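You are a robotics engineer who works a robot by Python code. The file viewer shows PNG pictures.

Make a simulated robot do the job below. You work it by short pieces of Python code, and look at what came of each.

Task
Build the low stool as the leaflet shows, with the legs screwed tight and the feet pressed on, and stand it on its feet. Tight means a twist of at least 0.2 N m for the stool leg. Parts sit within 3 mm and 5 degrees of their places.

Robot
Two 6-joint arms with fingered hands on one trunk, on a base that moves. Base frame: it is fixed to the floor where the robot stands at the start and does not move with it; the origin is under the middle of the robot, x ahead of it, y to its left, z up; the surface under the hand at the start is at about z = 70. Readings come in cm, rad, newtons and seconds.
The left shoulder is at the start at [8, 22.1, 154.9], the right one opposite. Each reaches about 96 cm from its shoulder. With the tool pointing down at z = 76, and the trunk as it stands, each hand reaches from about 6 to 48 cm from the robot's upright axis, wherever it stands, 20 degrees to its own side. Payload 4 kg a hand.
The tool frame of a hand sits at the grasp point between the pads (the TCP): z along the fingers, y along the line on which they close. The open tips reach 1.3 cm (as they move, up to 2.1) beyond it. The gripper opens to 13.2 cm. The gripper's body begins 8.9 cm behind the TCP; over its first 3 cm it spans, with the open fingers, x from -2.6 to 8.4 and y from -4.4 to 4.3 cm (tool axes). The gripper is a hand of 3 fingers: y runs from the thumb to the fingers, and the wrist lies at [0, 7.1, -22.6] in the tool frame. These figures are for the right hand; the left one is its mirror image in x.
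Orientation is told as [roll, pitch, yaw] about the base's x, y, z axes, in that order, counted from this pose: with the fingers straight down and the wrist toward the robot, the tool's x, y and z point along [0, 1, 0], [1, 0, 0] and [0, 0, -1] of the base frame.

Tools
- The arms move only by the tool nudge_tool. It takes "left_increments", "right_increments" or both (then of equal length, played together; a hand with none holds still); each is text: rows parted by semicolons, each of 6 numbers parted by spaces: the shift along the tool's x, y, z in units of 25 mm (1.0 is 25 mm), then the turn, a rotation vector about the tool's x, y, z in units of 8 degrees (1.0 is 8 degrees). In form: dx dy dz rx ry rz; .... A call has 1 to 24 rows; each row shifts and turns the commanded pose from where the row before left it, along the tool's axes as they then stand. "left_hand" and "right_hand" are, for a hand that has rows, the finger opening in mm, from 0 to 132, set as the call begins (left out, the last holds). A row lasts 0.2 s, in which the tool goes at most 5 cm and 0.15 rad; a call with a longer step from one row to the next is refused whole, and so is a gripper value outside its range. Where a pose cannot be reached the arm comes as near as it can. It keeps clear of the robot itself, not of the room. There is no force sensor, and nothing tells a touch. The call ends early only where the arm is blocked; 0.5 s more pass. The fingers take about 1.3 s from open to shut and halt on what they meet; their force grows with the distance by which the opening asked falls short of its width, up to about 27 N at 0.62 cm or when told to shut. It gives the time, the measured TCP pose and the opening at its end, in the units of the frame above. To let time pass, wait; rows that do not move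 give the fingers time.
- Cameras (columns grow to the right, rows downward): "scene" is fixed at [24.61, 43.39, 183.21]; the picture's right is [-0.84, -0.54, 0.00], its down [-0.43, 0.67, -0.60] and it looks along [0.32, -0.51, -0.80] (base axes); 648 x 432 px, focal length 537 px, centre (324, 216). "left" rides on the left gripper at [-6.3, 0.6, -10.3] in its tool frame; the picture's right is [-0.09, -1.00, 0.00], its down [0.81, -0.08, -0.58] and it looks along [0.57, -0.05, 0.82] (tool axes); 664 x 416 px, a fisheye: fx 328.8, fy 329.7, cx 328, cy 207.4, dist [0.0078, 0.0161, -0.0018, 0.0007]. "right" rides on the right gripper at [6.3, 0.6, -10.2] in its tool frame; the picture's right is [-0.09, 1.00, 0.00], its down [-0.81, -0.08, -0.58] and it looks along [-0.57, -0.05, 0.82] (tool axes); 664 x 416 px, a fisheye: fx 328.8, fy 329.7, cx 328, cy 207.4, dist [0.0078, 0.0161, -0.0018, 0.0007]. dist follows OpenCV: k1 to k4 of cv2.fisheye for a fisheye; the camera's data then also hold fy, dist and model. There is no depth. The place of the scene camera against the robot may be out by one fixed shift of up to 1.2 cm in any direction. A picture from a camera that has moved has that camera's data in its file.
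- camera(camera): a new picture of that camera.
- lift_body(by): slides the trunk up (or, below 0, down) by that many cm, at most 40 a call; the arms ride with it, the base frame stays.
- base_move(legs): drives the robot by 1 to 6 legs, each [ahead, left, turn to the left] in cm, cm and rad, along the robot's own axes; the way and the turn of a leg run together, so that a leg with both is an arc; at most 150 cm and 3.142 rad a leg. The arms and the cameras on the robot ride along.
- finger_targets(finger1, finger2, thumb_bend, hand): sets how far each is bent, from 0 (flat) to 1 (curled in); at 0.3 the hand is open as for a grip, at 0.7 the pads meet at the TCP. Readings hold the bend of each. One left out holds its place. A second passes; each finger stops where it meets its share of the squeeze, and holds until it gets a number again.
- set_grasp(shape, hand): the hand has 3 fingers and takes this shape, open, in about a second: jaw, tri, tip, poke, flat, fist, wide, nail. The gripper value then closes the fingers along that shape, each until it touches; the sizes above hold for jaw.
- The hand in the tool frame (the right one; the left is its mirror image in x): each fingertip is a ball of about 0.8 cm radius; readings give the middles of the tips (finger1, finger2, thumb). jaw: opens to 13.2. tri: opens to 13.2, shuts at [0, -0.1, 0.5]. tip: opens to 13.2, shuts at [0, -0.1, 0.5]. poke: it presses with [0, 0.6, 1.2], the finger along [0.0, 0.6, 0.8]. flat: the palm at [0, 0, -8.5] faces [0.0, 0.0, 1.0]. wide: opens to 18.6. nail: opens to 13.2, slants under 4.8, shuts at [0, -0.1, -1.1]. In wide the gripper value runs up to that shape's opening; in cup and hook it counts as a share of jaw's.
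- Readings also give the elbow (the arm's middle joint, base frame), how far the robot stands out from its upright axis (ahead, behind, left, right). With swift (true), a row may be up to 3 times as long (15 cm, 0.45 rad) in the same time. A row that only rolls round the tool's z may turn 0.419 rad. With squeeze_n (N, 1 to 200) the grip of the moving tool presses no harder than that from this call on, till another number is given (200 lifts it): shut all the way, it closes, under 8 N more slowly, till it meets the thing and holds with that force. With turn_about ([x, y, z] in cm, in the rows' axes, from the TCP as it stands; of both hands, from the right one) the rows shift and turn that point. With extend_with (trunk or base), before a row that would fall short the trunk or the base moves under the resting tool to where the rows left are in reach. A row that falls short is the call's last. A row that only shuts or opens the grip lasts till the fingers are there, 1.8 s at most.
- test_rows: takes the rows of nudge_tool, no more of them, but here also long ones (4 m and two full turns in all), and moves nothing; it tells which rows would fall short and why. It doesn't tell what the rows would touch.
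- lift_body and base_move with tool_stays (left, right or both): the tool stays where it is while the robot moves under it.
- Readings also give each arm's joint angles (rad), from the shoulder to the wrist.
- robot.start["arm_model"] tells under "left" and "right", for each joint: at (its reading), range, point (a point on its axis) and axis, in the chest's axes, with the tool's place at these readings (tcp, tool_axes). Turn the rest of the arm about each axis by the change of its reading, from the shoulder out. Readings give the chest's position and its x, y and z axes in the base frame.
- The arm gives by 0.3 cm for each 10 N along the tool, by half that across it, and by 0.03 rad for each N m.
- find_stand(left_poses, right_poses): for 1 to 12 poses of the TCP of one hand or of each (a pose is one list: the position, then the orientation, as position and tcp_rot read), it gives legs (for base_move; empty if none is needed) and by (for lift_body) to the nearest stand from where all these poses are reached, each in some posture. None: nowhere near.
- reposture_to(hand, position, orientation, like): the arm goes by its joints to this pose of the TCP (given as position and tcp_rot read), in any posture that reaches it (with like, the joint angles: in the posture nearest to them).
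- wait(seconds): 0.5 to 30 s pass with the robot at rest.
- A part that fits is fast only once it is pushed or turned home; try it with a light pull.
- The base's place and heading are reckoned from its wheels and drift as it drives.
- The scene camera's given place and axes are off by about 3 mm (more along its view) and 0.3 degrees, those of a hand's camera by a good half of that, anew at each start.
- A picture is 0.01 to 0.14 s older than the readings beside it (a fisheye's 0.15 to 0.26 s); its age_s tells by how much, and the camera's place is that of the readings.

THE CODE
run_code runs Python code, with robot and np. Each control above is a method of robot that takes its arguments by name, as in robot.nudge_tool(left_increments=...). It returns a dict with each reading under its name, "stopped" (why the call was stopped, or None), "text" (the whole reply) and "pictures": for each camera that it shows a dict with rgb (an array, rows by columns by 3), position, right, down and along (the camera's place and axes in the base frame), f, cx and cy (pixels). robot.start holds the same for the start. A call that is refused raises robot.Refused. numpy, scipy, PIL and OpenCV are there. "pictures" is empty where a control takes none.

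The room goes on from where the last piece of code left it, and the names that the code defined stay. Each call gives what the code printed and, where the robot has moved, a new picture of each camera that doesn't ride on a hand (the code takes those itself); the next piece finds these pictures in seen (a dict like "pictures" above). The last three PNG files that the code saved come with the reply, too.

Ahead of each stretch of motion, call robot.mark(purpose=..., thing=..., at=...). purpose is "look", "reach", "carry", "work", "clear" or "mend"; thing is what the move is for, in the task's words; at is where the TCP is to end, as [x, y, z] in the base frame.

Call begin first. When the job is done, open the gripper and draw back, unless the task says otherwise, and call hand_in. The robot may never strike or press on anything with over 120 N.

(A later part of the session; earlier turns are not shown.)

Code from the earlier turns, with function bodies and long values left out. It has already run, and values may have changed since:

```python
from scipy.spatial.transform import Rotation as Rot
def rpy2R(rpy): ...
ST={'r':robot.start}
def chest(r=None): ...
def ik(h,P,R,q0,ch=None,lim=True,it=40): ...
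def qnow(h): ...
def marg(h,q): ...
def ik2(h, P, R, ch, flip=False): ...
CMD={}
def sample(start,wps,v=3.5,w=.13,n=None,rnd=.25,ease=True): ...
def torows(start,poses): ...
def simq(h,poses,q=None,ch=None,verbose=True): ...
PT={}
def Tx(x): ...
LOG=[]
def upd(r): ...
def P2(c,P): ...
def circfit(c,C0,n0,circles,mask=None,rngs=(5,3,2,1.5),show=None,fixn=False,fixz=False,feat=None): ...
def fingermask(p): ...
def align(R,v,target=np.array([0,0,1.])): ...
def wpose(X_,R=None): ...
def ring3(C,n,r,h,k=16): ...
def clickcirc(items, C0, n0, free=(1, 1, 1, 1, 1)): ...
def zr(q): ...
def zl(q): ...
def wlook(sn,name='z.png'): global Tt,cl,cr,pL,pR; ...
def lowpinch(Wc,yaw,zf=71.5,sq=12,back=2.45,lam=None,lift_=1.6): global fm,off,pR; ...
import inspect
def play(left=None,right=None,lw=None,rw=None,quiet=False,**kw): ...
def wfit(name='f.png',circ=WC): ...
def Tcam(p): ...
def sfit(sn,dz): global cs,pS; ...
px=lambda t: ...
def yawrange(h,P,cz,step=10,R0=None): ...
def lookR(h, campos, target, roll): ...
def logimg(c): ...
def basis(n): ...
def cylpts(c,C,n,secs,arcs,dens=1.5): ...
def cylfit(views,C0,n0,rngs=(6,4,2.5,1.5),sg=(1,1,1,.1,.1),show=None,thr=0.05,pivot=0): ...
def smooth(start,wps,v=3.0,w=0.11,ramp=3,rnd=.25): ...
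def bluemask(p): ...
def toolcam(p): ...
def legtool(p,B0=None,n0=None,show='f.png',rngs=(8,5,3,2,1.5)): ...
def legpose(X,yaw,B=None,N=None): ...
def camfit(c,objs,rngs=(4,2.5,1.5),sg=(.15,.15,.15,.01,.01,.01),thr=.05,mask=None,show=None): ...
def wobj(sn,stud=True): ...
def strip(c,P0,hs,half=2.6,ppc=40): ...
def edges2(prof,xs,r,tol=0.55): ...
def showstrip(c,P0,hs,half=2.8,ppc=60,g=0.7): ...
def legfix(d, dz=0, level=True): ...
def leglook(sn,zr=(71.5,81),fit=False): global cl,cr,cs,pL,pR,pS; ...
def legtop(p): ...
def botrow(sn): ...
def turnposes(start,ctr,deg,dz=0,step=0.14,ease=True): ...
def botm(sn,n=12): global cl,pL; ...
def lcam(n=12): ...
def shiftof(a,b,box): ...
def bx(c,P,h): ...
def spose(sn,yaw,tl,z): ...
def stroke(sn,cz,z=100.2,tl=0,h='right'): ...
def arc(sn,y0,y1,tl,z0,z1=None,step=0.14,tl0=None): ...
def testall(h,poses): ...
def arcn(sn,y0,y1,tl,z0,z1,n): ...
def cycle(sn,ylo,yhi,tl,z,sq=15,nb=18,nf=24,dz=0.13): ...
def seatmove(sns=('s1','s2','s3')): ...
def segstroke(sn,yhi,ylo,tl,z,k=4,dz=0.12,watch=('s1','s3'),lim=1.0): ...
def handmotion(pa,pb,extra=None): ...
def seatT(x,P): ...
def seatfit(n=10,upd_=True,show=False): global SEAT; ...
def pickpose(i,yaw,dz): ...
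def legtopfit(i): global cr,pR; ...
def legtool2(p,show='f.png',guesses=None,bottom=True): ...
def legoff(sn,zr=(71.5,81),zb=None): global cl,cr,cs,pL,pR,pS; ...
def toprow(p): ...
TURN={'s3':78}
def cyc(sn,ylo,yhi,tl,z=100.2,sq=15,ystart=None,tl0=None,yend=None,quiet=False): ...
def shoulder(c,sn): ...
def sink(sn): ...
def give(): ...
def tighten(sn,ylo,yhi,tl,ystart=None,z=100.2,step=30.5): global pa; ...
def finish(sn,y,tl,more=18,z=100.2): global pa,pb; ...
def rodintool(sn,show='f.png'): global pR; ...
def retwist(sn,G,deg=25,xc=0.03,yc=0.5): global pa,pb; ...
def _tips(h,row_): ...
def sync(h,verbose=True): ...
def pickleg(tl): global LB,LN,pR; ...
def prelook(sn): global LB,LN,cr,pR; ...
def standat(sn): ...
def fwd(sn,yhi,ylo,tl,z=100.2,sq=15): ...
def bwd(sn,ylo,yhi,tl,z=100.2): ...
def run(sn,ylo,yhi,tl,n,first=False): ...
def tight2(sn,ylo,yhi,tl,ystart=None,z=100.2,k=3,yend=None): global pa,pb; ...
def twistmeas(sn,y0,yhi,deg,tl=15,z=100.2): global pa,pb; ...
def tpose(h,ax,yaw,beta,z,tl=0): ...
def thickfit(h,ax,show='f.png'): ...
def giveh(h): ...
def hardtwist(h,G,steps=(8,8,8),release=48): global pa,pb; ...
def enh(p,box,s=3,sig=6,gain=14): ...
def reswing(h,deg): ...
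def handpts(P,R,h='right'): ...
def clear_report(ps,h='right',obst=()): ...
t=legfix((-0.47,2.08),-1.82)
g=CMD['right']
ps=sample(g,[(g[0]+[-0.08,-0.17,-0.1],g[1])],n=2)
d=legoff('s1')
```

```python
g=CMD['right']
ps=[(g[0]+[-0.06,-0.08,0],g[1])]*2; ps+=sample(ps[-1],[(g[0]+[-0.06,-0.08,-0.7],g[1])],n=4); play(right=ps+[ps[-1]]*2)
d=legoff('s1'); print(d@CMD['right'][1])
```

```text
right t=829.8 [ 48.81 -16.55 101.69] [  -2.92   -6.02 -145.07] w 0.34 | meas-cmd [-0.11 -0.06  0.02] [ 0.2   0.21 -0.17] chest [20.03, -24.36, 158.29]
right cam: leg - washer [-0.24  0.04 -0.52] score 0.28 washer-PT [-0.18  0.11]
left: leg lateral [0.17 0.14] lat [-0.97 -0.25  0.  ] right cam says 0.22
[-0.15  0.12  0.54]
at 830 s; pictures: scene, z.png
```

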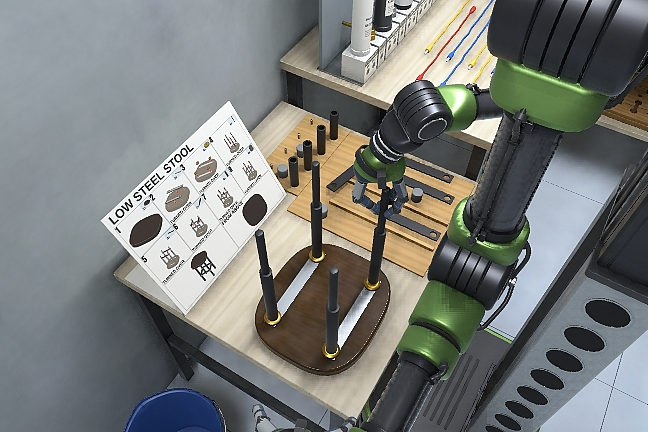

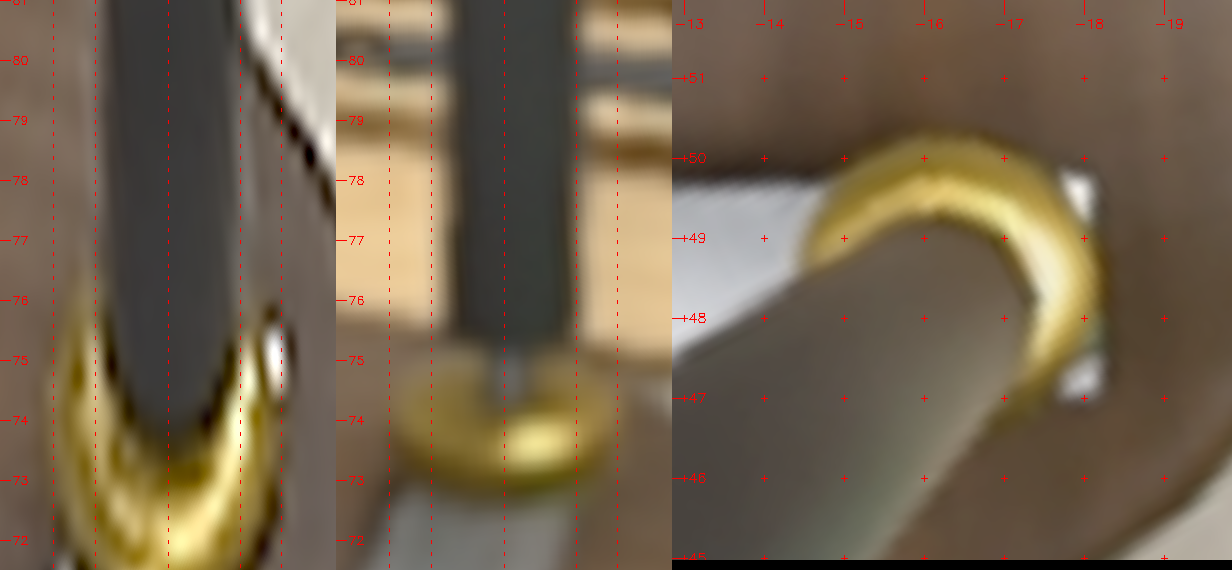

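```python
print(stroke('s1',158.3,tl=6),stroke('s1',158.3,tl=15))
g=CMD['right']; robot.mark(purpose='work',thing='stool leg',at=list(map(float,g[0]+[0,0,-0.7])))
ps=sample(g,[(g[0]+[0,0,-0.82],g[1])],n=3); play(right=ps+[ps[-1]])
G_=np.array([-0.2,0.44,0.45]); REF=lcam(12); g=CMD['right']; ctr=g[0]+g[1]@G_; print(ctr-PT['s1'])
ps=turnposes(g,ctr,-82,dz=0.0); simq('right',ps); play(right=ps); TURN['s1']=82
GP=np.array([0.0,0.5,0.45])
play(right=[(CMD['right'][0]+[0,0,0.2],CMD['right'][1])]*2,rw=30,quiet=True); sync('right')
a1=standat('s1'); PT['s1'][:2]=a1
g=CMD['right']; ps=arc('s1',133,221,15,100.2,step=0.25,tl0=6); ps=[(p,Rot.from_rotvec((1-(i+1)/len(ps))*Rot.from_matrix(g[1]@spose('s1',133,6,100.2)[1].T).as_rotvec()).as_matrix()@R) for i,(p,R) in enumerate(ps)]
play(right=ps+[ps[-1]]*2,swift=True); upd(robot.wait(seconds=0.5))
a2=standat('s1')
```

```text
[(-160, -136), (-116, -20), (128, 224), (244, 256)] [(-160, -136), (-112, -8), (120, 224), (248, 256)]
right t=830.7 [ 48.75 -16.34 101.05] [  -2.92   -5.9  -144.96] w 0.33 | meas-cmd [-0.17  0.15  0.2 ] [ 0.26  0.12 -0.05] chest [19.92, -24.22, 158.25]
[-0.09 -0.24 24.47]
right 12 rows; err 0.00 margin (0.118, 'row', 11, 'joint', 4) max dq 0.15 q [-1.08 -0.05  1.83 -0.6  -1.89 -1.39]
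right t=834.2 [ 48.67 -17.04 100.97] [ -2.75  -5.9  133.04] w 0.31 | meas-cmd [0.1  0.05 0.12] [ 0.04 -0.12 -0.04] chest [19.93, -24.18, 158.23]
right sync shift [ 0.02  0.01 -0.  ] [-0.04  0.03 -0.01]
rod at pads [-0.42  0.68  0.45] top [-0.6   1.22 -5.19] expected top [-0.73  1.05 -5.3 ] 0.2274734832723453 [66]
axis - PT [-0.07  0.08]
right t=837.4 [ 48.74 -16.02 100.64] [   0.06  -14.9  -139.  ] w 3.03 | meas-cmd [-0.12 -0.15  0.13] [ 0.03 -0.11  0.02] chest [20.03, -24.21, 158.28]
rod at pads [0.11 0.62 0.45] top [ 0.06  2.17 -5.35] expected top [-0.03  1.88 -5.46] 0.18505948427630026 [79]
axis - PT [-0.01 -0.16]
at 838 s; pictures: scene, f.png
```

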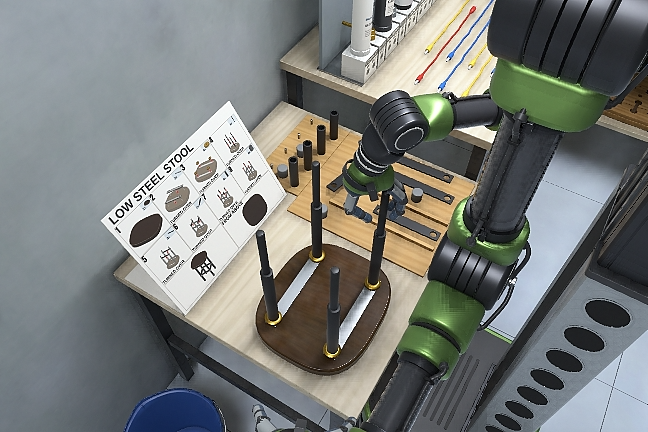

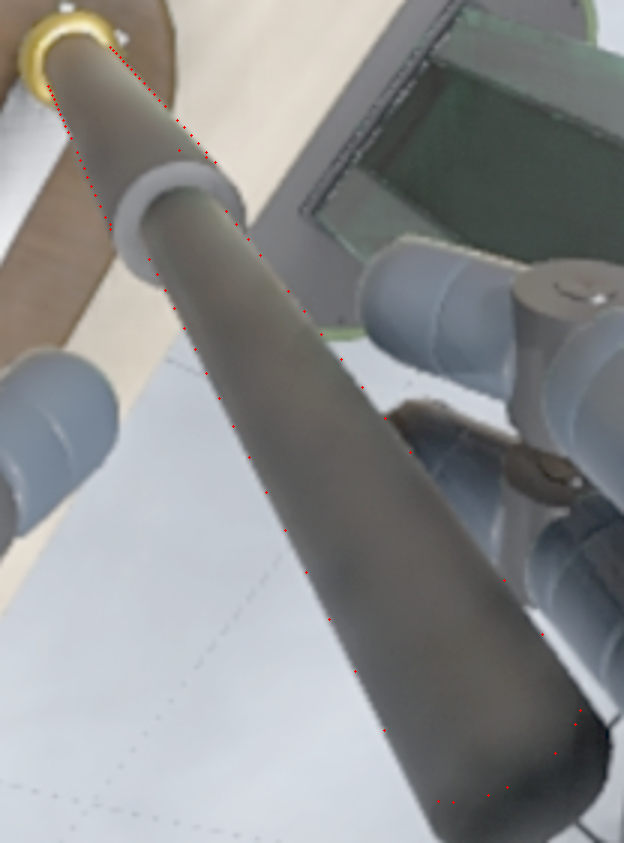

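```python
PT['s1'][:2]=(a1+a2)/2
ok=run('s1',121,221,15,4,first=True); sync('right')
ok=ok and run('s1',121,221,15,3); sink('s1'); seatfit(4,upd_=False); print(GP); sync('right')
```

```text
turned 182 t 841 f1-f2 0.50 give -0.42 [ 0.12 -0.05 -0.05]
turned 282 t 848 f1-f2 0.45 give -0.12 [-0.01 -0.03 -0.07]
turned 382 t 855 f1-f2 0.14 give -0.31 [ 0.2  -0.17 -0.08]
turned 482 t 862 f1-f2 -0.39 give -0.34 [-0.17 -0.09 -0.05]
right sync shift [-0.01 -0.03  0.07] [-0.04 -0.   -0.06]
turned 582 t 868 f1-f2 0.30 give -0.18 [ 0.02 -0.03 -0.09]
turned 682 t 875 f1-f2 0.32 give -0.21 [ 0.23 -0.2   0.11]
turned 782 t 882 f1-f2 -0.14 give 0.04 [ 0.06 -0.07  0.11]
shoulder -0.22
seat dx 0.31 dy -0.09 rot -1.39 deg; res 13.0
[-0.06  0.5   0.45]
right sync shift [-0.01 -0.02  0.1 ] [-0.03 -0.   -0.03]
at 882 s; pictures: scene
```

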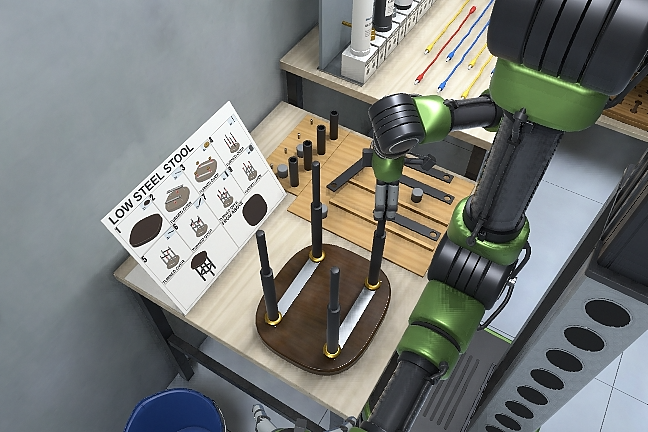

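```python
ok=run('s1',121,221,15,4); sync('right')
ok=ok and run('s1',121,221,15,3); sink('s1'); seatfit(4,upd_=False); print(GP); sync('right')
AX1=PT['s1'].copy()
for yaw in range(120,241,15):
    q,e=ik2('right',*tpose('right',AX1,yaw,35,90.3),chest()); m=marg('right',q); print(yaw,'e %.2f m %.2f j%d'%(e,m.min(),m.argmin()),q)
```

```text
turned 882 t 889 f1-f2 -0.29 give -0.01 [ 0.05 -0.22 -0.15]
turned 982 t 895 f1-f2 0.00 give -0.13 [ 0.01 -0.09  0.11]
turned 1082 t 902 f1-f2 -0.29 give -0.05 [-0.13 -0.14  0.11]
turned 1182 t 908 f1-f2 -0.26 give -0.09 [ 0.05 -0.19  0.22]
right sync shift [-0.   -0.05  0.19] [-0.05  0.01 -0.03]
turned 1282 t 915 f1-f2 0.08 give 0.10 [-0.01 -0.02 -0.12]
turned 1382 t 922 f1-f2 -0.31 give -0.09 [-0.22 -0.11 -0.06]
turned 1482 t 929 f1-f2 0.13 give -0.16 [ 0.03 -0.04  0.02]
shoulder -0.44
seat dx 0.31 dy -0.08 rot -1.36 deg; res 12.9
[-0.01  0.5   0.45]
right sync shift [ 0.    0.02 -0.  ] [-0.04  0.   -0.02]
120 e 0.00 m 0.39 j4 [-1.37 -0.17  1.51 -0.85 -1.61 -0.41]
135 e 0.00 m 0.55 j0 [-1.32 -0.26  1.59 -0.91 -1.37 -0.59]
150 e 0.00 m 0.65 j0 [-1.21 -0.33  1.64 -0.93 -1.07 -0.8 ]
165 e 0.00 m 0.78 j1 [-1.06 -0.37  1.67 -0.85 -0.75 -1.11]
180 e 0.00 m 0.78 j1 [-0.88 -0.37  1.67 -0.48 -0.47 -1.7 ]
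195 e 0.00 m 0.36 j5 [-0.72 -0.33  1.64  0.27 -0.43 -2.64]
210 e 0.00 m -0.02 j5 [-0.61 -0.26  1.59  0.71 -0.62  3.02]
225 e 0.00 m 0.29 j5 [-0.56 -0.17  1.51  0.87 -0.85  2.71]
240 e 0.00 m 0.49 j5 [-0.55 -0.07  1.41  0.92 -1.06  2.51]
at 929 s; pictures: scene
```

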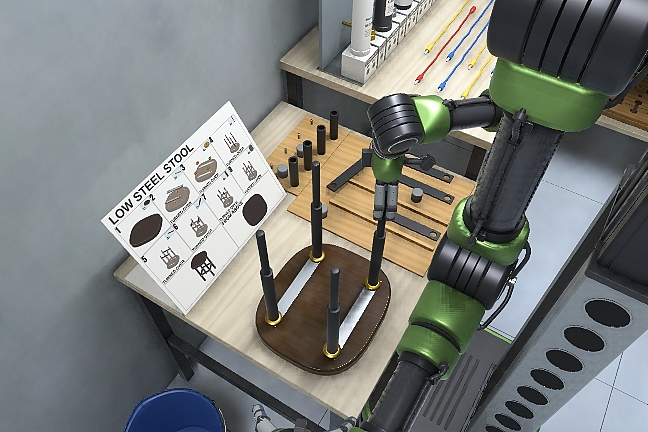

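```python
g=CMD['right']
w1=tpose('right',AX1,160,35,99.8); w2=tpose('right',AX1,190,35,90.2)
mid=[tpose('right',AX1,121+39*u,35*u,100.2-0.4*u,tl=15*(1-u)) for u in (0.25,0.5,0.75)]
dn=[tpose('right',AX1,160+30*u,35,99.8-9.6*u) for u in (0.33,0.66)]
ps=sample(g,mid+[w1]+dn+[w2],v=2.4,w=0.12,rnd=0); simq('right',ps); testall('right',ps+[tpose('right',AX1,y,35,90.2) for y in (170,150,135,122)])
robot.mark(purpose='reach',thing='stool leg',at=list(map(float,w2[0])))
play(right=[g]+ps+[ps[-1]]*2,rw=48); upd(robot.wait(seconds=0.5))
G=thickfit('right',AX1)
```

```text
right 13 rows; err 0.01 margin (0.105, 'row', 0, 'joint', 4) max dq 0.37 q [-0.77 -0.35  1.65  0.02 -0.41 -2.33]
every row is in reach
right t=933.5 [ 48.56 -16.6   90.4 ] [ -35.01   -0.23 -170.17] w 4.79 | meas-cmd [-0.14 -0.04 -0.17] [-0.03  0.23 -0.17] chest [20.0, -24.4, 158.33]
leg nearest the pads [0.07 0.22 0.41] 0.2964180063127402 [62]
at 934 s; pictures: scene, f.png, r.png
```

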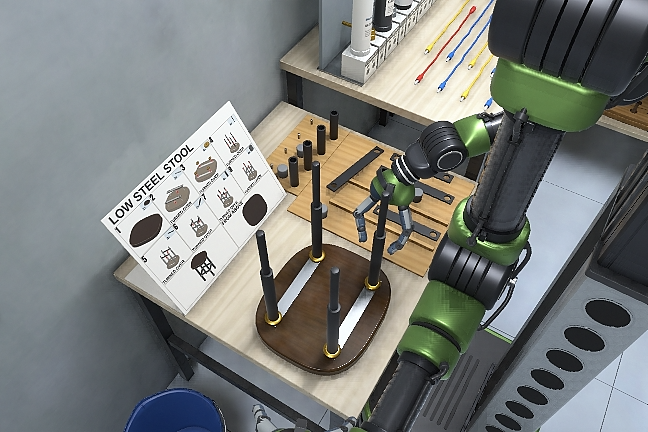

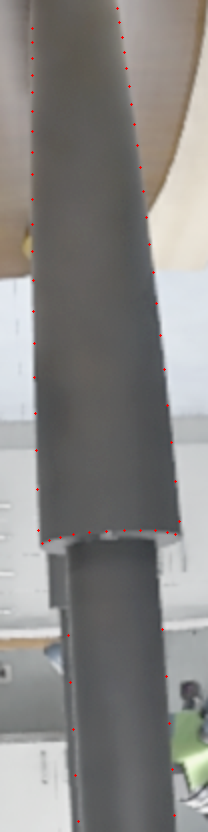

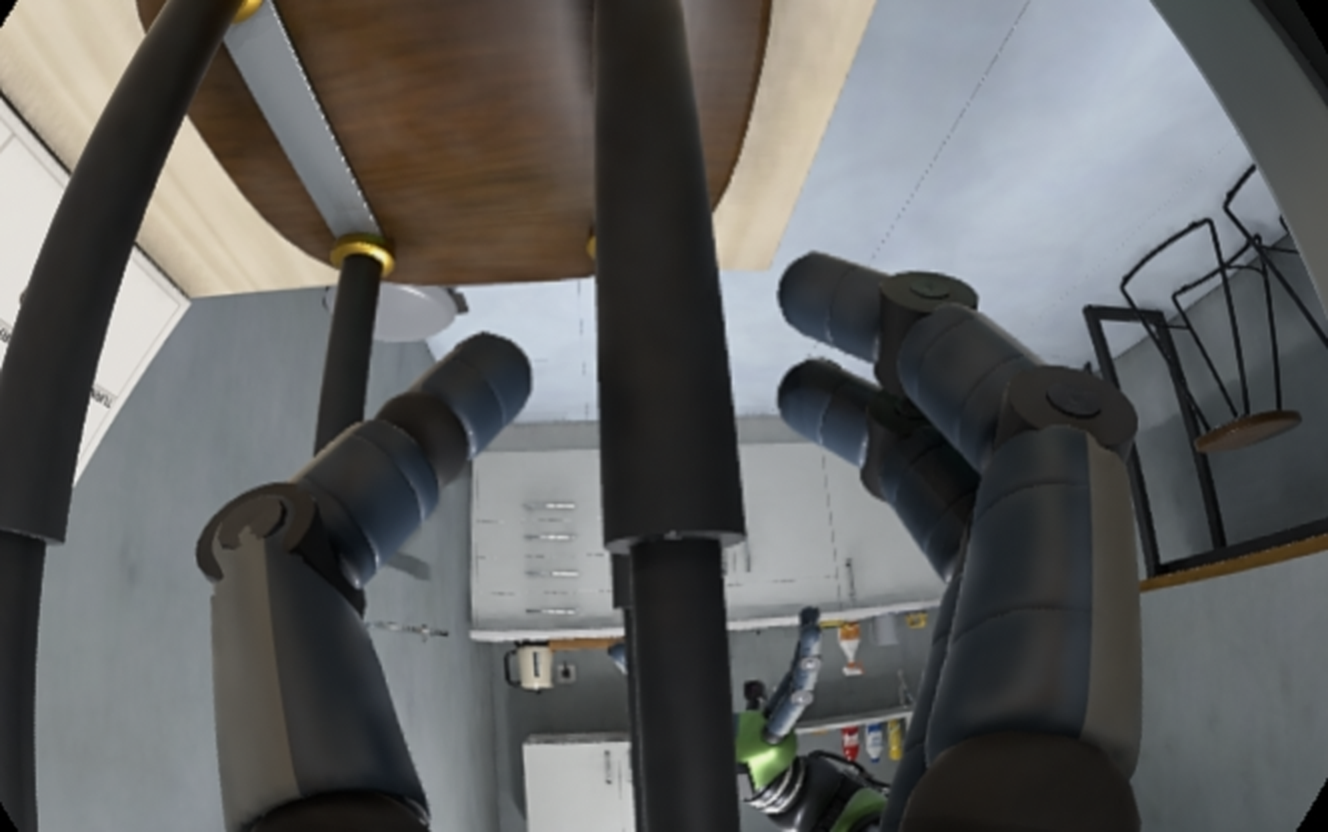

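```python
x=hardtwist('right',G,steps=(35,30)); TURN['s1']+=65
if -x[5]/0.03<0.2:
    reswing('right',65); x=hardtwist('right',np.array([0.03,0.35]),steps=(25,20,20)); TURN['s1']+=65
print(TURN)
```

```text
seat dx 0.31 dy -0.12 rot -1.55 deg; res 11.7
grip [[1.24, 2.4, 0.54], [-1.23, 2.24, 0.52], [0.01, -2.54, 0.34]] give [-0.09  0.22 -0.28]
[[1.17, 1.76, 0.5], [-1.23, 1.84, 0.52], [0.02, -1.51, 0.27]] give [ 0.09 -0.1   0.1 ] seat dx 0.31 dy -0.10 rot -1.53 deg; res 11.5
[[1.17, 1.76, 0.5], [-1.23, 1.84, 0.52], [0.02, -1.51, 0.27]] give [-0.21  0.2   0.13] seat dx 0.31 dy -0.08 rot -1.49 deg; res 12.2
after pause give [-0.13  0.39  0.08]
released give [-0.09  0.13 -0.04]
hand moved [-0.02  0.    0.23] turned deg [ 0.09 -0.27 -0.14] n 227 res 0.16 -> twist 0.08 N m
seat dx 0.31 dy -0.08 rot -1.50 deg; res 12.5
seat dx 0.31 dy -0.12 rot -1.55 deg; res 11.7
grip [[1.22, 2.0, 0.5], [-1.19, 1.68, 0.46], [0.03, -1.41, 0.33]] give [-0.11  0.33 -0.17]
[[1.22, 1.86, 0.53], [-1.19, 1.68, 0.46], [0.03, -1.41, 0.33]] give [-0.32  0.09  0.07] seat dx 0.31 dy -0.11 rot -1.52 deg; res 11.6
[[1.24, 1.9, 0.4], [-1.19, 1.68, 0.46], [0.03, -1.41, 0.33]] give [-0.29  0.06  0.47] seat dx 0.31 dy -0.10 rot -1.52 deg; res 11.8
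[[1.27, 1.85, 0.4], [-1.21, 1.6, 0.48], [0.04, -1.51, 0.35]] give [-0.32  0.05  0.59] seat dx 0.31 dy -0.09 rot -1.49 deg; res 12.0
after pause give [-0.35  0.1   0.53]
released give [-0.17 -0.06 -0.1 ]
hand moved [-0.08 -0.04  0.18] turned deg [ 0.16 -0.18 -0.64] n 242 res 0.23 -> twist 0.37 N m
seat dx 0.31 dy -0.09 rot -1.50 deg; res 12.4
{'s3': 1572.5, 's2': np.float64(1623.9999999999998), 's1': 1612}
at 953 s; pictures: scene
```

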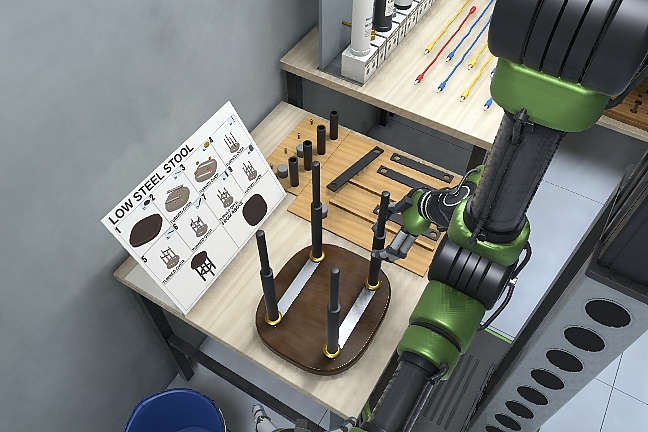

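```python
last=None
for l in LOG:
    if l['clock']>215: break
    R=rpy2R(l['right_tcp_rot']); s='%.0f %s z-axis %s yaxis %s w%.1f %s %s'%(l['clock'],np.round(l['right_position'],1),np.round(R[:,2],2),np.round(R[:,1],2),l['right_width'],l['right_shape'],l['right_bend'])
    if last is None or np.linalg.norm(np.array(l['right_position'])-last[0])>0.8 or abs(l['right_width']-last[1])>0.4: print(s); last=(np.array(l['right_position']),l['right_width'])
sync('left')
for sn in ('s3','s4'):
    for yaw in range(120,256,15):
        q,e=ik('left',*tpose('left',PT[sn],yaw,35,90.3),qnow('left'),None,lim=False); m=marg('left',q); print(sn,yaw,'e %.2f m %.2f j%d'%(e,m.min(),m.argmin()),q)
```

```text
74.6] z-axis [-0.02  0.12 -0.99] yaxis [-1.   -0.06  0.02] w1.9 jaw [0.64, 0.65, 0.64]
73 [ 52.  -14.1  81.5] z-axis [-0.  0. -1.] yaxis [-1.   -0.03  0.  ] w4.7 jaw [0.56, 0.56, 0.56]
76 [ 75.8 -37.5  75.9] z-axis [-0.  0. -1.] yaxis [-0.71  0.71  0.  ] w0.6 jaw [0.68, 0.69, 0.68]
78 [ 75.8 -38.1  72.5] z-axis [-0.  0. -1.] yaxis [-0.71  0.71  0.  ] w0.0 jaw [0.73, 0.73, 0.75]
80 [ 75.4 -27.3  72.5] z-axis [-0. -0. -1.] yaxis [-0.71  0.71 -0.  ] w0.0 jaw [0.73, 0.73, 0.75]
82 [ 75.7 -37.8  72.4] z-axis [ 0. -0. -1.] yaxis [-0.71  0.71 -0.  ] w0.0 jaw [0.73, 0.73, 0.75]
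84 [ 75.6 -27.7  72.4] z-axis [ 0.   -0.01 -1.  ] yaxis [-0.71  0.71 -0.01] w0.0 jaw [0.74, 0.74, 0.75]
86 [ 75.6 -29.   74.6] z-axis [-0.  0. -1.] yaxis [-0.63  0.77  0.  ] w0.0 jaw [0.73, 0.73, 0.75]
88 [ 75.5 -42.1  74.1] z-axis [-0.    0.05 -1.  ] yaxis [-0.02  1.    0.05] w7.9 jaw [0.46, 0.46, 0.46]
91 [ 75.4 -31.9  72.9] z-axis [ 0.    0.02 -1.  ] yaxis [-0.03  1.    0.02] w8.0 jaw [0.46, 0.46, 0.45]
93 [ 75.6 -44.7  72.6] z-axis [-0.01  0.08 -1.  ] yaxis [-0.03  1.    0.08] w8.0 jaw [0.46, 0.46, 0.45]
95 [ 75.4 -39.   72.6] z-axis [-0.    0.08 -1.  ] yaxis [-0.03  1.    0.08] w7.8 jaw [0.46, 0.46, 0.47]
97 [ 75.3 -33.5  72.9] z-axis [-0.    0.08 -1.  ] yaxis [-0.02  1.    0.08] w7.8 jaw [0.46, 0.46, 0.48]
98 [ 75.3 -33.7  75.2] z-axis [-0.    0.09 -1.  ] yaxis [-0.03  1.    0.09] w8.0 jaw [0.46, 0.46, 0.46]
101 [ 75.  -23.6  74.2] z-axis [ 0. -0. -1.] yaxis [-1.   -0.03 -0.  ] w3.9 jaw [0.57, 0.58, 0.58]
103 [ 74.8 -22.8  71.6] z-axis [-0. -0. -1.] yaxis [-1.   -0.04  0.  ] w3.9 jaw [0.57, 0.58, 0.58]
105 [ 74.8 -22.8  71.6] z-axis [-0. -0. -1.] yaxis [-1.   -0.04  0.  ] w2.5 jaw [0.63, 0.63, 0.62]
107 [ 74.8 -22.8  74.5] z-axis [-0.    0.01 -1.  ] yaxis [-1.   -0.03  0.  ] w2.5 jaw [0.63, 0.64, 0.62]
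111 [62.8 -2.  78. ] z-axis [ 0.01 -0.15 -0.99] yaxis [-1.   -0.06  0.  ] w2.3 jaw [0.66, 0.62, 0.63]
113 [62.7  0.2 76.5] z-axis [ 0.   -0.15 -0.99] yaxis [-1.   -0.06  0.01] w2.3 jaw [0.66, 0.63, 0.63]
114 [63.   0.1 76.3] z-axis [ 0.01 -0.15 -0.99] yaxis [-1.   -0.06  0.  ] w4.5 jaw [0.56, 0.56, 0.57]
116 [63.5 -4.1 78. ] z-axis [-0.03  0.15 -0.99] yaxis [-0.99 -0.13  0.01] w4.4 jaw [0.57, 0.56, 0.57]
118 [63.3 -3.8 75.2] z-axis [-0.07  0.16 -0.98] yaxis [-0.99 -0.14  0.04] w4.4 jaw [0.57, 0.56, 0.57]
120 [63.3 -3.7 75.2] z-axis [-0.07  0.16 -0.98] yaxis [-0.99 -0.14  0.04] w0.8 jaw [0.72, 0.72, 0.81]
122 [63.3 -3.8 77.7] z-axis [-0.05 -0.   -1.  ] yaxis [-0.99 -0.13  0.05] w0.0 jaw [0.72, 0.73, 0.76]
125 [63.4 -1.3 76.2] z-axis [-0.08  0.21 -0.97] yaxis [-0.92 -0.39 -0.  ] w0.0 jaw [0.72, 0.72, 0.75]
128 [61.8 -1.3 74.9] z-axis [-0.07  0.1  -0.99] yaxis [-0.83 -0.56 -0.  ] w0.0 fingers [0.77, 0.78, 0.67]
130 [61.7 -1.4 75. ] z-axis [-0.07  0.1  -0.99] yaxis [-0.83 -0.56 -0.  ] w6.0 jaw [0.53, 0.51, 0.52]
131 [63.4 -2.5 78.4] z-axis [ 0.  0. -1.] yaxis [-0.83 -0.56 -0.  ] w5.8 jaw [0.53, 0.52, 0.53]
133 [62.7 -1.4 74.4] z-axis [-0.02 -0.02 -1.  ] yaxis [-0.77 -0.64  0.03] w4.1 jaw [0.57, 0.58, 0.57]
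134 [62.8 -1.4 74.4] z-axis [-0.02 -0.02 -1.  ] yaxis [-0.77 -0.64  0.03] w2.4 jaw [0.66, 0.64, 0.63]
138 [56.  -1.1 74.9] z-axis [-0.03  0.01 -1.  ] yaxis [-1.   -0.06  0.02] w2.1 jaw [0.71, 0.6, 0.63]
139 [55.9 -1.3 74.9] z-axis [-0.04 -0.   -1.  ] yaxis [-1.   -0.05  0.04] w4.7 jaw [0.56, 0.56, 0.56]
141 [56.7 -2.4 77.8] z-axis [ 0.  0. -1.] yaxis [-0.91 -0.42 -0.  ] w4.7 jaw [0.56, 0.56, 0.56]
142 [57.2 -3.2 74.5] z-axis [-0.03 -0.02 -1.  ] yaxis [-0.84 -0.55  0.04] w4.0 jaw [0.58, 0.58, 0.58]
144 [57.2 -3.2 74.4] z-axis [-0.03 -0.02 -1.  ] yaxis [-0.84 -0.55  0.04] w2.3 jaw [0.65, 0.65, 0.63]
146 [54.8  0.7 74.7] z-axis [-0.03 -0.03 -1.  ] yaxis [-0.83 -0.55  0.04] w2.0 jaw [0.66, 0.66, 0.64]
147 [54.6  0.6 75.6] z-axis [-0.03 -0.03 -1.  ] yaxis [-0.83 -0.55  0.04] w2.3 jaw [0.63, 0.63, 0.63]
149 [51.7  2.4 74.5] z-axis [-0.03 -0.03 -1.  ] yaxis [-0.76 -0.65  0.04] w0.5 jaw [0.69, 0.69, 0.68]
153 [62.4 -1.6 74.5] z-axis [-0.04 -0.01 -1.  ] yaxis [-0.97 -0.23  0.04] w0.4 jaw [0.69, 0.69, 0.69]
156 [64.4 -5.4 74.6] z-axis [-0.04 -0.   -1.  ] yaxis [-0.98 -0.18  0.03] w0.4 jaw [0.68, 0.69, 0.68]
158 [64.7 -8.8 74.6] z-axis [-0.04 -0.   -1.  ] yaxis [-0.98 -0.18  0.03] w0.5 jaw [0.69, 0.69, 0.68]
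160 [ 64.9 -12.1  74.5] z-axis [-0.03 -0.   -1.  ] yaxis [-0.98 -0.18  0.03] w0.4 jaw [0.69, 0.69, 0.69]
162 [ 64.8 -12.1  78.6] z-axis [-0.04 -0.01 -1.  ] yaxis [-0.98 -0.18  0.04] w0.4 jaw [0.69, 0.69, 0.69]
164 [ 66.5 -23.3  77.9] z-axis [-0.06  0.05 -1.  ] yaxis [-1.   -0.06  0.05] w4.6 jaw [0.56, 0.56, 0.56]
166 [ 66.7 -23.7  73.4] z-axis [-0.09  0.04 -1.  ] yaxis [-0.99 -0.06  0.08] w4.0 jaw [0.58, 0.58, 0.58]
167 [ 66.7 -23.7  73.4] z-axis [-0.09  0.04 -1.  ] yaxis [-0.99 -0.06  0.08] w3.1 jaw [0.6, 0.6, 0.6]
169 [ 66.7 -23.7  73.3] z-axis [-0.09  0.04 -1.  ] yaxis [-0.99 -0.06  0.08] w2.7 jaw [0.63, 0.63, 0.62]
170 [ 66.8 -23.6  74.5] z-axis [-0.09  0.04 -1.  ] yaxis [-0.99 -0.06  0.08] w2.6 jaw [0.63, 0.63, 0.62]
173 [ 66.7 -23.1  77.8] z-axis [-0.02 -0.   -1.  ] yaxis [-1.   -0.06  0.02] w2.6 jaw [0.63, 0.63, 0.62]
176 [62.7 -6.1 77.1] z-axis [-0.02 -0.01 -1.  ] yaxis [-1.   -0.07  0.02] w2.6 jaw [0.63, 0.63, 0.62]
179 [62.7 -5.9 75.7] z-axis [-0.02 -0.   -1.  ] yaxis [-1.   -0.07  0.02] w2.1 jaw [0.63, 0.64, 0.63]
183 [63.2 -5.9 75.6] z-axis [-0.29  0.01 -0.96] yaxis [-0.95  0.04  0.29] w0.1 jaw [0.7, 0.7, 0.7]
184 [63.1 -6.1 76.5] z-axis [-0.29  0.01 -0.96] yaxis [-0.96  0.03  0.29] w0.1 jaw [0.7, 0.7, 0.72]
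186 [62.3 -5.9 80.6] z-axis [ 0.17  0.   -0.99] yaxis [-0.98 -0.03 -0.17] w0.1 jaw [0.7, 0.7, 0.72]
191 [61.6 -5.9 78.9] z-axis [ 0.85  0.06 -0.53] yaxis [-0.53 -0.04 -0.85] w0.2 jaw [0.7, 0.7, 0.72]
193 [61.6 -6.1 77.3] z-axis [ 0.92  0.06 -0.39] yaxis [-0.39 -0.03 -0.92] w0.1 jaw [0.7, 0.7, 0.71]
197 [61.5 -6.  76.2] z-axis [ 0.93  0.06 -0.37] yaxis [-0.37 -0.04 -0.93] w0.1 jaw [0.7, 0.7, 0.71]
198 [61.6 -6.1 76.1] z-axis [ 0.93  0.06 -0.38] yaxis [-0.37 -0.04 -0.93] w2.1 fingers [0.7, 0.7, 0.59]
201 [59.  -6.2 75.4] z-axis [ 0.85  0.05 -0.52] yaxis [-0.52 -0.05 -0.85] w2.1 fingers [0.71, 0.7, 0.59]
203 [58.9 -6.2 85.4] z-axis [ 0.85  0.05 -0.52] yaxis [-0.52 -0.05 -0.85] w2.0 fingers [0.71, 0.7, 0.59]
206 [ 63.1 -41.   77.3] z-axis [ 0. -0. -1.] yaxis [-0.99  0.17 -0.  ] w4.7 jaw [0.56, 0.56, 0.56]
208 [ 63.5 -39.9  72.4] z-axis [-0.02  0.   -1.  ] yaxis [-0.98  0.17  0.02] w4.4 jaw [0.57, 0.57, 0.56]
211 [ 63.4 -40.2  72.6] z-axis [-0.02  0.   -1.  ] yaxis [-0.98  0.17  0.02] w2.6 jaw [0.63, 0.64, 0.63]
212 [ 63.5 -40.5  75.2] z-axis [-0.02  0.   -1.  ] yaxis [-0.98  0.17  0.02] w4.4 jaw [0.57, 0.57, 0.57]
213 [ 63.5 -40.5  75.2] z-axis [-0.02  0.   -1.  ] yaxis [-0.98  0.17  0.02] w13.1 nail [0.31, 0.31, 0.3]
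left sync shift [0. 0. 0.] [0. 0. 0.]
s3 120 e 0.00 m 0.12 j4 [ 0.56 -0.09  1.43  0.72 -1.88  1.8 ]
s3 135 e 0.00 m 0.23 j4 [ 0.66 -0.14  1.48  0.78 -1.78  1.92]
s3 150 e 0.00 m 0.35 j4 [ 0.76 -0.2   1.54  0.84 -1.66  2.02]
s3 165 e 0.00 m 0.48 j4 [ 0.86 -0.28  1.6   0.88 -1.53  2.12]
s3 180 e 0.00 m 0.63 j4 [ 0.94 -0.36  1.67  0.91 -1.38  2.21]
s3 195 e 0.00 m 0.70 j5 [ 1.01 -0.45  1.72  0.94 -1.21  2.3 ]
s3 210 e 0.00 m 0.60 j5 [ 1.05 -0.54  1.77  0.97 -1.01  2.4 ]
s3 225 e 0.01 m 0.46 j5 [ 1.02 -0.63  1.81  0.98 -0.76  2.54]
s3 240 e 0.00 m 0.08 j5 [ 0.83 -0.71  1.84  0.84 -0.39  2.92]
s3 255 e 0.00 m -2.12 j5 [ 0.31 -0.75  1.85 -0.93 -0.39  5.12]
s4 120 e 0.00 m 0.31 j4 [ 0.4   0.33  0.91  0.77 -1.7   1.84]
s4 135 e 0.00 m 0.42 j4 [ 0.46  0.24  1.04  0.84 -1.59  2.  ]
s4 150 e 0.00 m 0.55 j4 [ 0.52  0.14  1.17  0.89 -1.46  2.15]
s4 165 e 0.01 m 0.70 j5 [ 0.56  0.04  1.29  0.92 -1.31  2.3 ]
s4 180 e 0.00 m 0.54 j5 [ 0.58 -0.07  1.41  0.92 -1.13  2.46]
s4 195 e 0.00 m 0.36 j5 [ 0.58 -0.17  1.51  0.88 -0.92  2.65]
s4 210 e 0.00 m 0.09 j5 [ 0.54 -0.26  1.59  0.77 -0.7   2.91]
s4 225 e 0.00 m -0.40 j5 [ 0.45 -0.34  1.65  0.44 -0.48  3.4 ]
s4 240 e 0.00 m -1.33 j5 [ 0.3  -0.39  1.69 -0.3  -0.43  4.33]
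s4 255 e 0.00 m -2.06 j5 [ 0.11 -0.4   1.69 -0.8  -0.66  5.06]
at 953 s; pictures: scene
```

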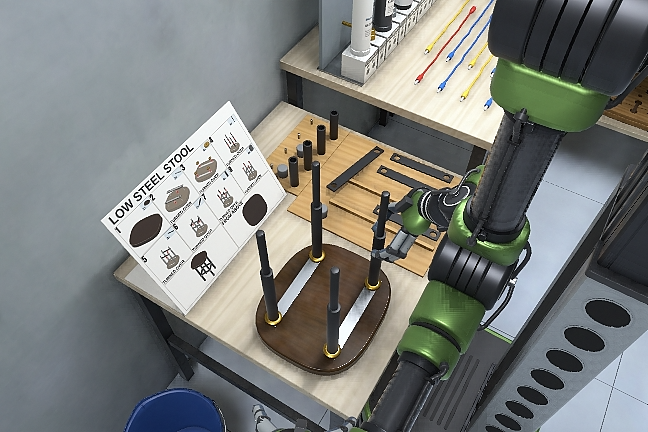

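```python
sync('right'); g=CMD['right']
psr=sample(g,[(g[0]-7*g[1][:,2],g[1]),(g[0]+[-3,-10,8],g[1])],v=2.5); simq('right',psr)
seatfit(6); AX3=PT['s3'].copy(); AX4=PT['s4'].copy()
def leandir(R): d=-R[:,2]*[1,1,0]; return d/np.linalg.norm(d)
w2=tpose('left',AX3,215,35,90.2); w1=(w2[0]+7*leandir(w2[1])+[0,0,2],w2[1])
psl=sample(CMD['left'],[w1,w2],v=2.6,w=0.1); simq('left',psl); testall('left',psl+[tpose('left',AX3,y,35,90.2) for y in (190,170)])
robot.mark(purpose='reach',thing='stool leg',at=list(map(float,w2[0])))
play(left=psl+[psl[-1]]*2,right=psr,lw=50); upd(robot.wait(seconds=0.5))
G=thickfit('left',AX3)
```

```text
right sync shift [0.09 0.05 0.13] [ 0.01 -0.02 -0.08]
right 8 rows; err 0.01 margin (0.311, 'row', 4, 'joint', 4) max dq 0.09 q [-1.39 -0.52  2.01 -0.87 -1.66 -0.56]
seat dx 0.31 dy -0.09 rot -1.50 deg; res 12.4
left 10 rows; err 0.00 margin (0.312, 'row', 0, 'joint', 0) max dq 0.14 q [ 1.05 -0.57  1.78  0.98 -0.93  2.43]
left hand would fall short: row 10 (row 10: the arm would meet the robot's body; short by 0.5 cm and 0.0 rad; another posture of the arm reaches the last pose; with extend_with the robot looks for a place from which the rows are in reach)
!!! ["left hand out of reach, approached as far as the arm can: row 10 (row 10: the arm would meet the robot's body; short by 0.6 cm and 0.0 rad)"] None
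left t=956.4 [47.65  3.58 90.8 ] [  35.01   -0.17 -145.19] w 5.04 | meas-cmd [-0.1   0.58  0.23] [-0.1   0.14 -0.19] chest [19.88, -24.5, 158.38]
right t=956.4 [ 45.44 -26.92  98.48] [-35.01   0.17 124.9 ] w 4.85 | meas-cmd [-0.11 -0.15 -0.22] [-0.15 -0.09 -0.02] chest [19.88, -24.5, 158.38]
leg nearest the pads [0.52 0.51 0.78] 0.3133855493281247 [59]
at 957 s; pictures: scene, f.png, r.png
```

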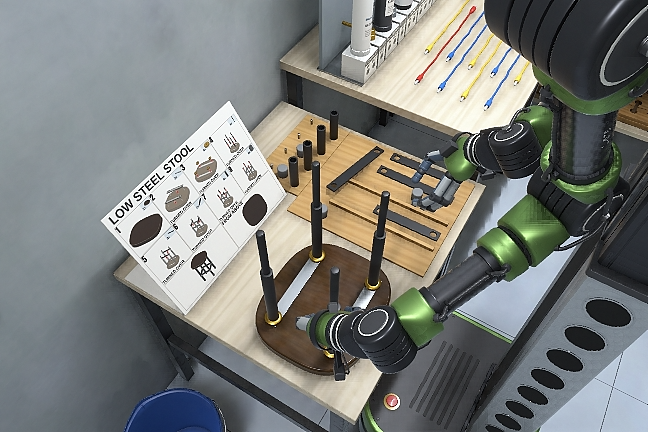

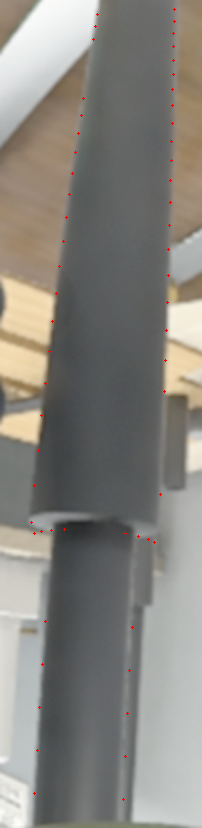

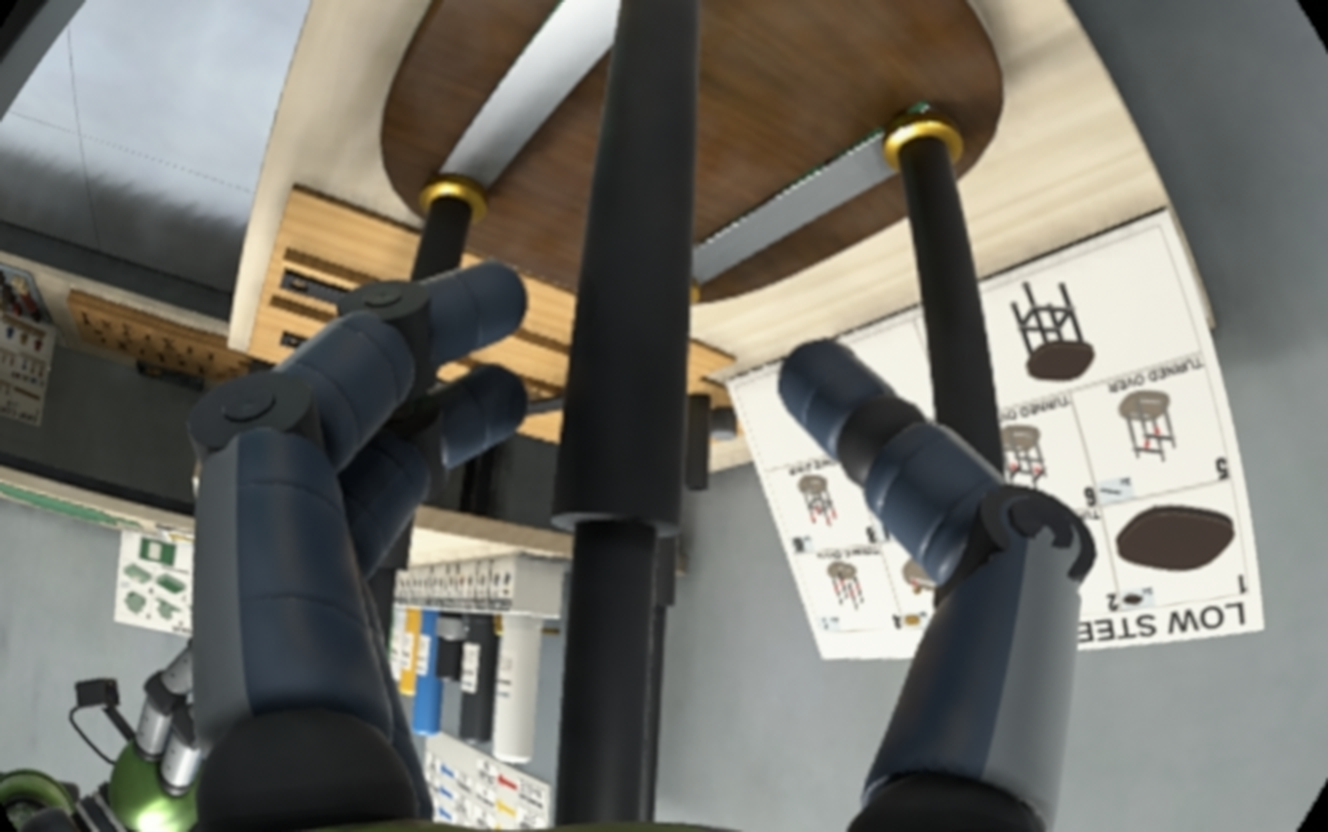

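```python
def okrows(h,ps):
    n=len(ps); sel=ps if n<=24 else [ps[i] for i in np.linspace(0,n-1,24).round().astype(int)]
    t=robot.test_rows(**{h+'_increments':torows(CMD[h],sel)})['text'].split('\n')[0]; 
    if 'every row' not in t: print(t)
    return 'every row' in t
exec(inspect.getsource(hardtwist).replace("np.array([G[0]-0.03,G[1]-0.35,0])","np.array([G[0]-0.03,G[1]-0.35,(G[2]-0.45) if len(G)>2 else 0])").replace("play(**{h:[t]},**W","play(**{h:[t]},quiet=True) if np.linalg.norm(d)>0.05 else None\n    play(**{h:[t]},**W"))
sync('left'); w2=tpose('left',AX3,200,35,90.2); psl=sample(CMD['left'],[w2],v=1,w=0.08)
if okrows('left',psl+[tpose('left',AX3,y,35,90.2) for y in (180,160)]):
    play(left=psl+[psl[-1]]*2); upd(robot.wait(seconds=0.5)); G=thickfit('left',AX3)
```

```text
left sync shift [-0.3   0.47  0.14] [ 0.03 -0.01 -0.02]
left t=958.5 [47.82  3.07 90.74] [  34.84    0.   -160.08] w 5.04 | meas-cmd [-0.02  0.1   0.17] [ 0.15  0.06 -0.08] chest [19.89, -24.48, 158.38]
leg nearest the pads [0.27 0.38 0.64] 0.4035213911890606 [62]
at 959 s; pictures: scene, f.png, r.png
```

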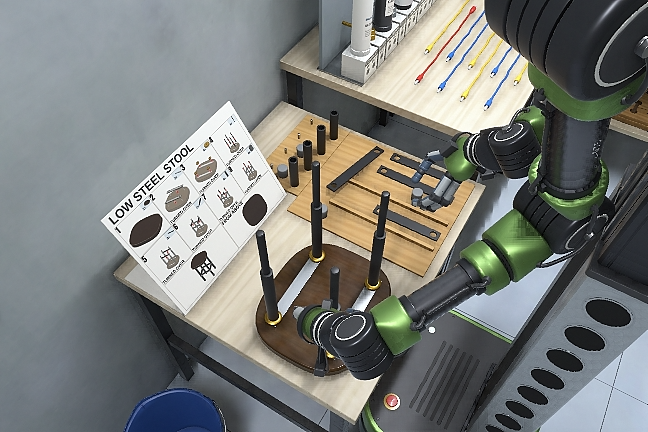

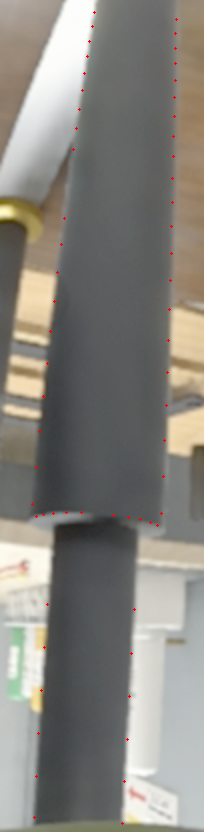

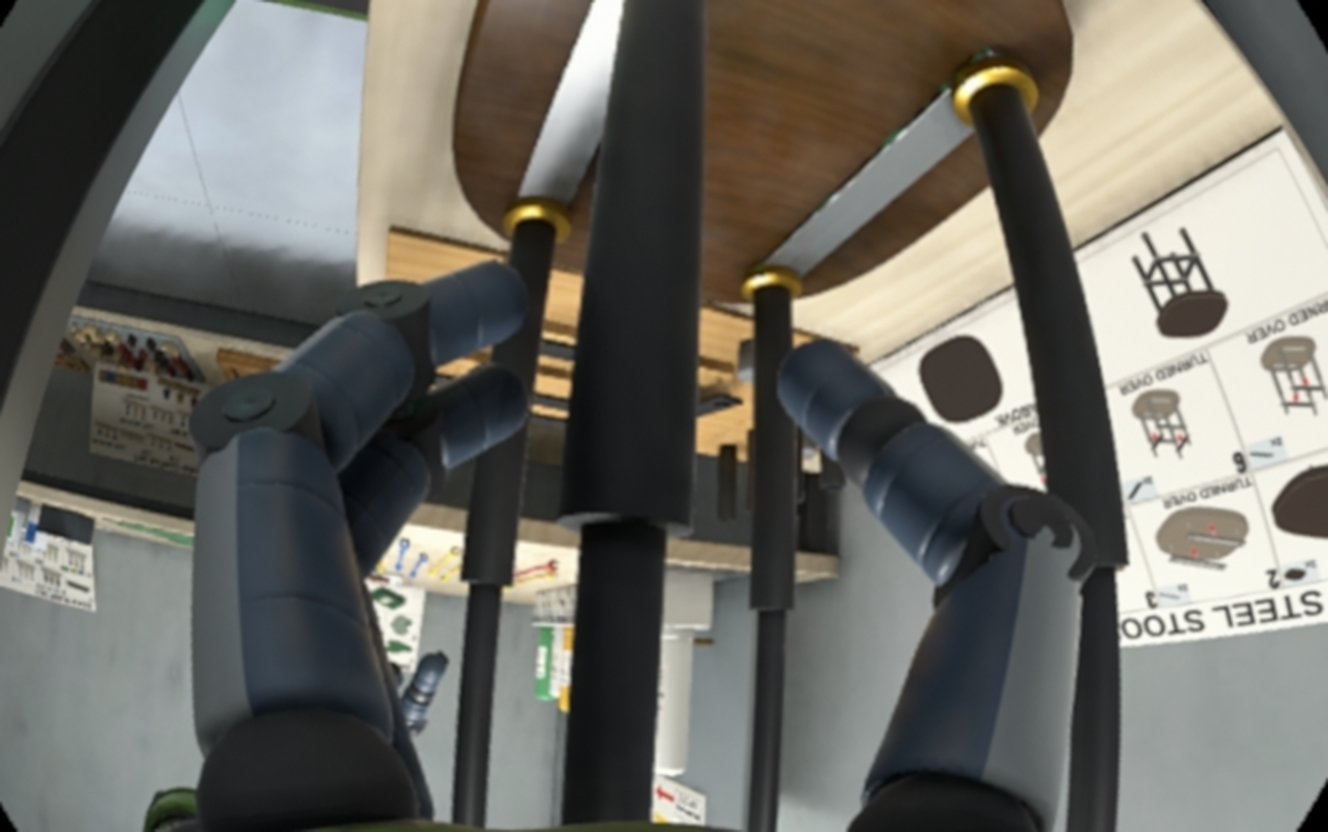

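```python
x=hardtwist('left',np.array([0.12,0.38,0.52]),steps=(12,12,12))
```

```text
seat dx 0.31 dy -0.09 rot -1.42 deg; res 15.9
grip [[-1.15, 1.93, 0.44], [1.22, 1.8, 0.37], [0.04, -1.47, 0.27]] give [ 0.06  0.14 -0.08]
[[-1.15, 1.93, 0.44], [1.22, 1.8, 0.37], [0.02, -1.41, 0.21]] give [0.05 0.01 0.74] seat dx 0.30 dy -0.09 rot -1.49 deg; res 17.3
[[-1.15, 1.93, 0.44], [1.27, 1.73, 0.45], [0.02, -1.41, 0.21]] give [0.24 0.21 0.81] seat dx 0.30 dy -0.08 rot -1.46 deg; res 18.0
[[-1.15, 1.93, 0.44], [1.27, 1.73, 0.45], [0.02, -1.41, 0.21]] give [0.18 0.25 0.67] seat dx 0.30 dy -0.08 rot -1.53 deg; res 17.8
after pause give [0.18 0.25 0.55]
released give [-0.06  0.02 -0.19]
hand moved [0.04 0.3  0.06] turned deg [-0.14 -0.2  -0.63] n 140 res 0.16 -> twist 0.37 N m
seat dx 0.30 dy -0.08 rot -1.55 deg; res 17.5
at 968 s; pictures: scene
```

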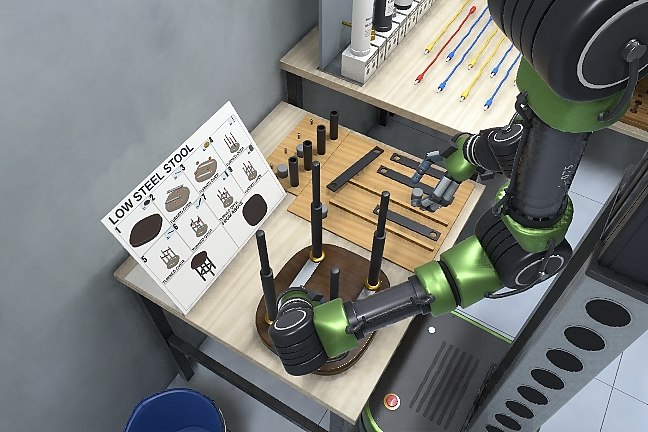

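```python
sync('left'); g=CMD['left']
w0=(g[0]+5.5*leandir(g[1])+[0,0,1],g[1]); w2=tpose('left',AX4,185,35,90.2); w1=(w2[0]+6*leandir(w2[1])+[0,0,1],w2[1])
psl=sample(g,[w0,w1,w2],v=2.6,w=0.1); simq('left',psl); clear_report(psl[3:],'left',[('s3',AX3,106.5)])
if okrows('left',psl+[tpose('left',AX4,y,35,90.2) for y in (165,145)]):
    robot.mark(purpose='reach',thing='stool leg',at=list(map(float,w2[0])))
    play(left=psl+[psl[-1]]*2); upd(robot.wait(seconds=0.5)); G=thickfit('left',AX4)
```

```text
left sync shift [0.01 0.03 0.03] [-0.02 -0.02 -0.04]
left 11 rows; err 0.00 margin (0.414, 'row', 1, 'joint', 4) max dq 0.08 q [ 0.59 -0.1   1.44  0.91 -1.06  2.52]
hand box [42.9   2.57 89.34] [ 69.21  26.06 112.48]
   s3 6.0
left t=970.3 [62.91  3.54 90.59] [  35.07   -0.34 -175.1 ] w 4.85 | meas-cmd [-0.02  0.09  0.02] [-0.09  0.34 -0.1 ] chest [20.03, -24.48, 158.3]
leg nearest the pads [-0.17  0.3   0.34] 0.22891022321240595 [51]
at 971 s; pictures: scene, f.png, r.png
```

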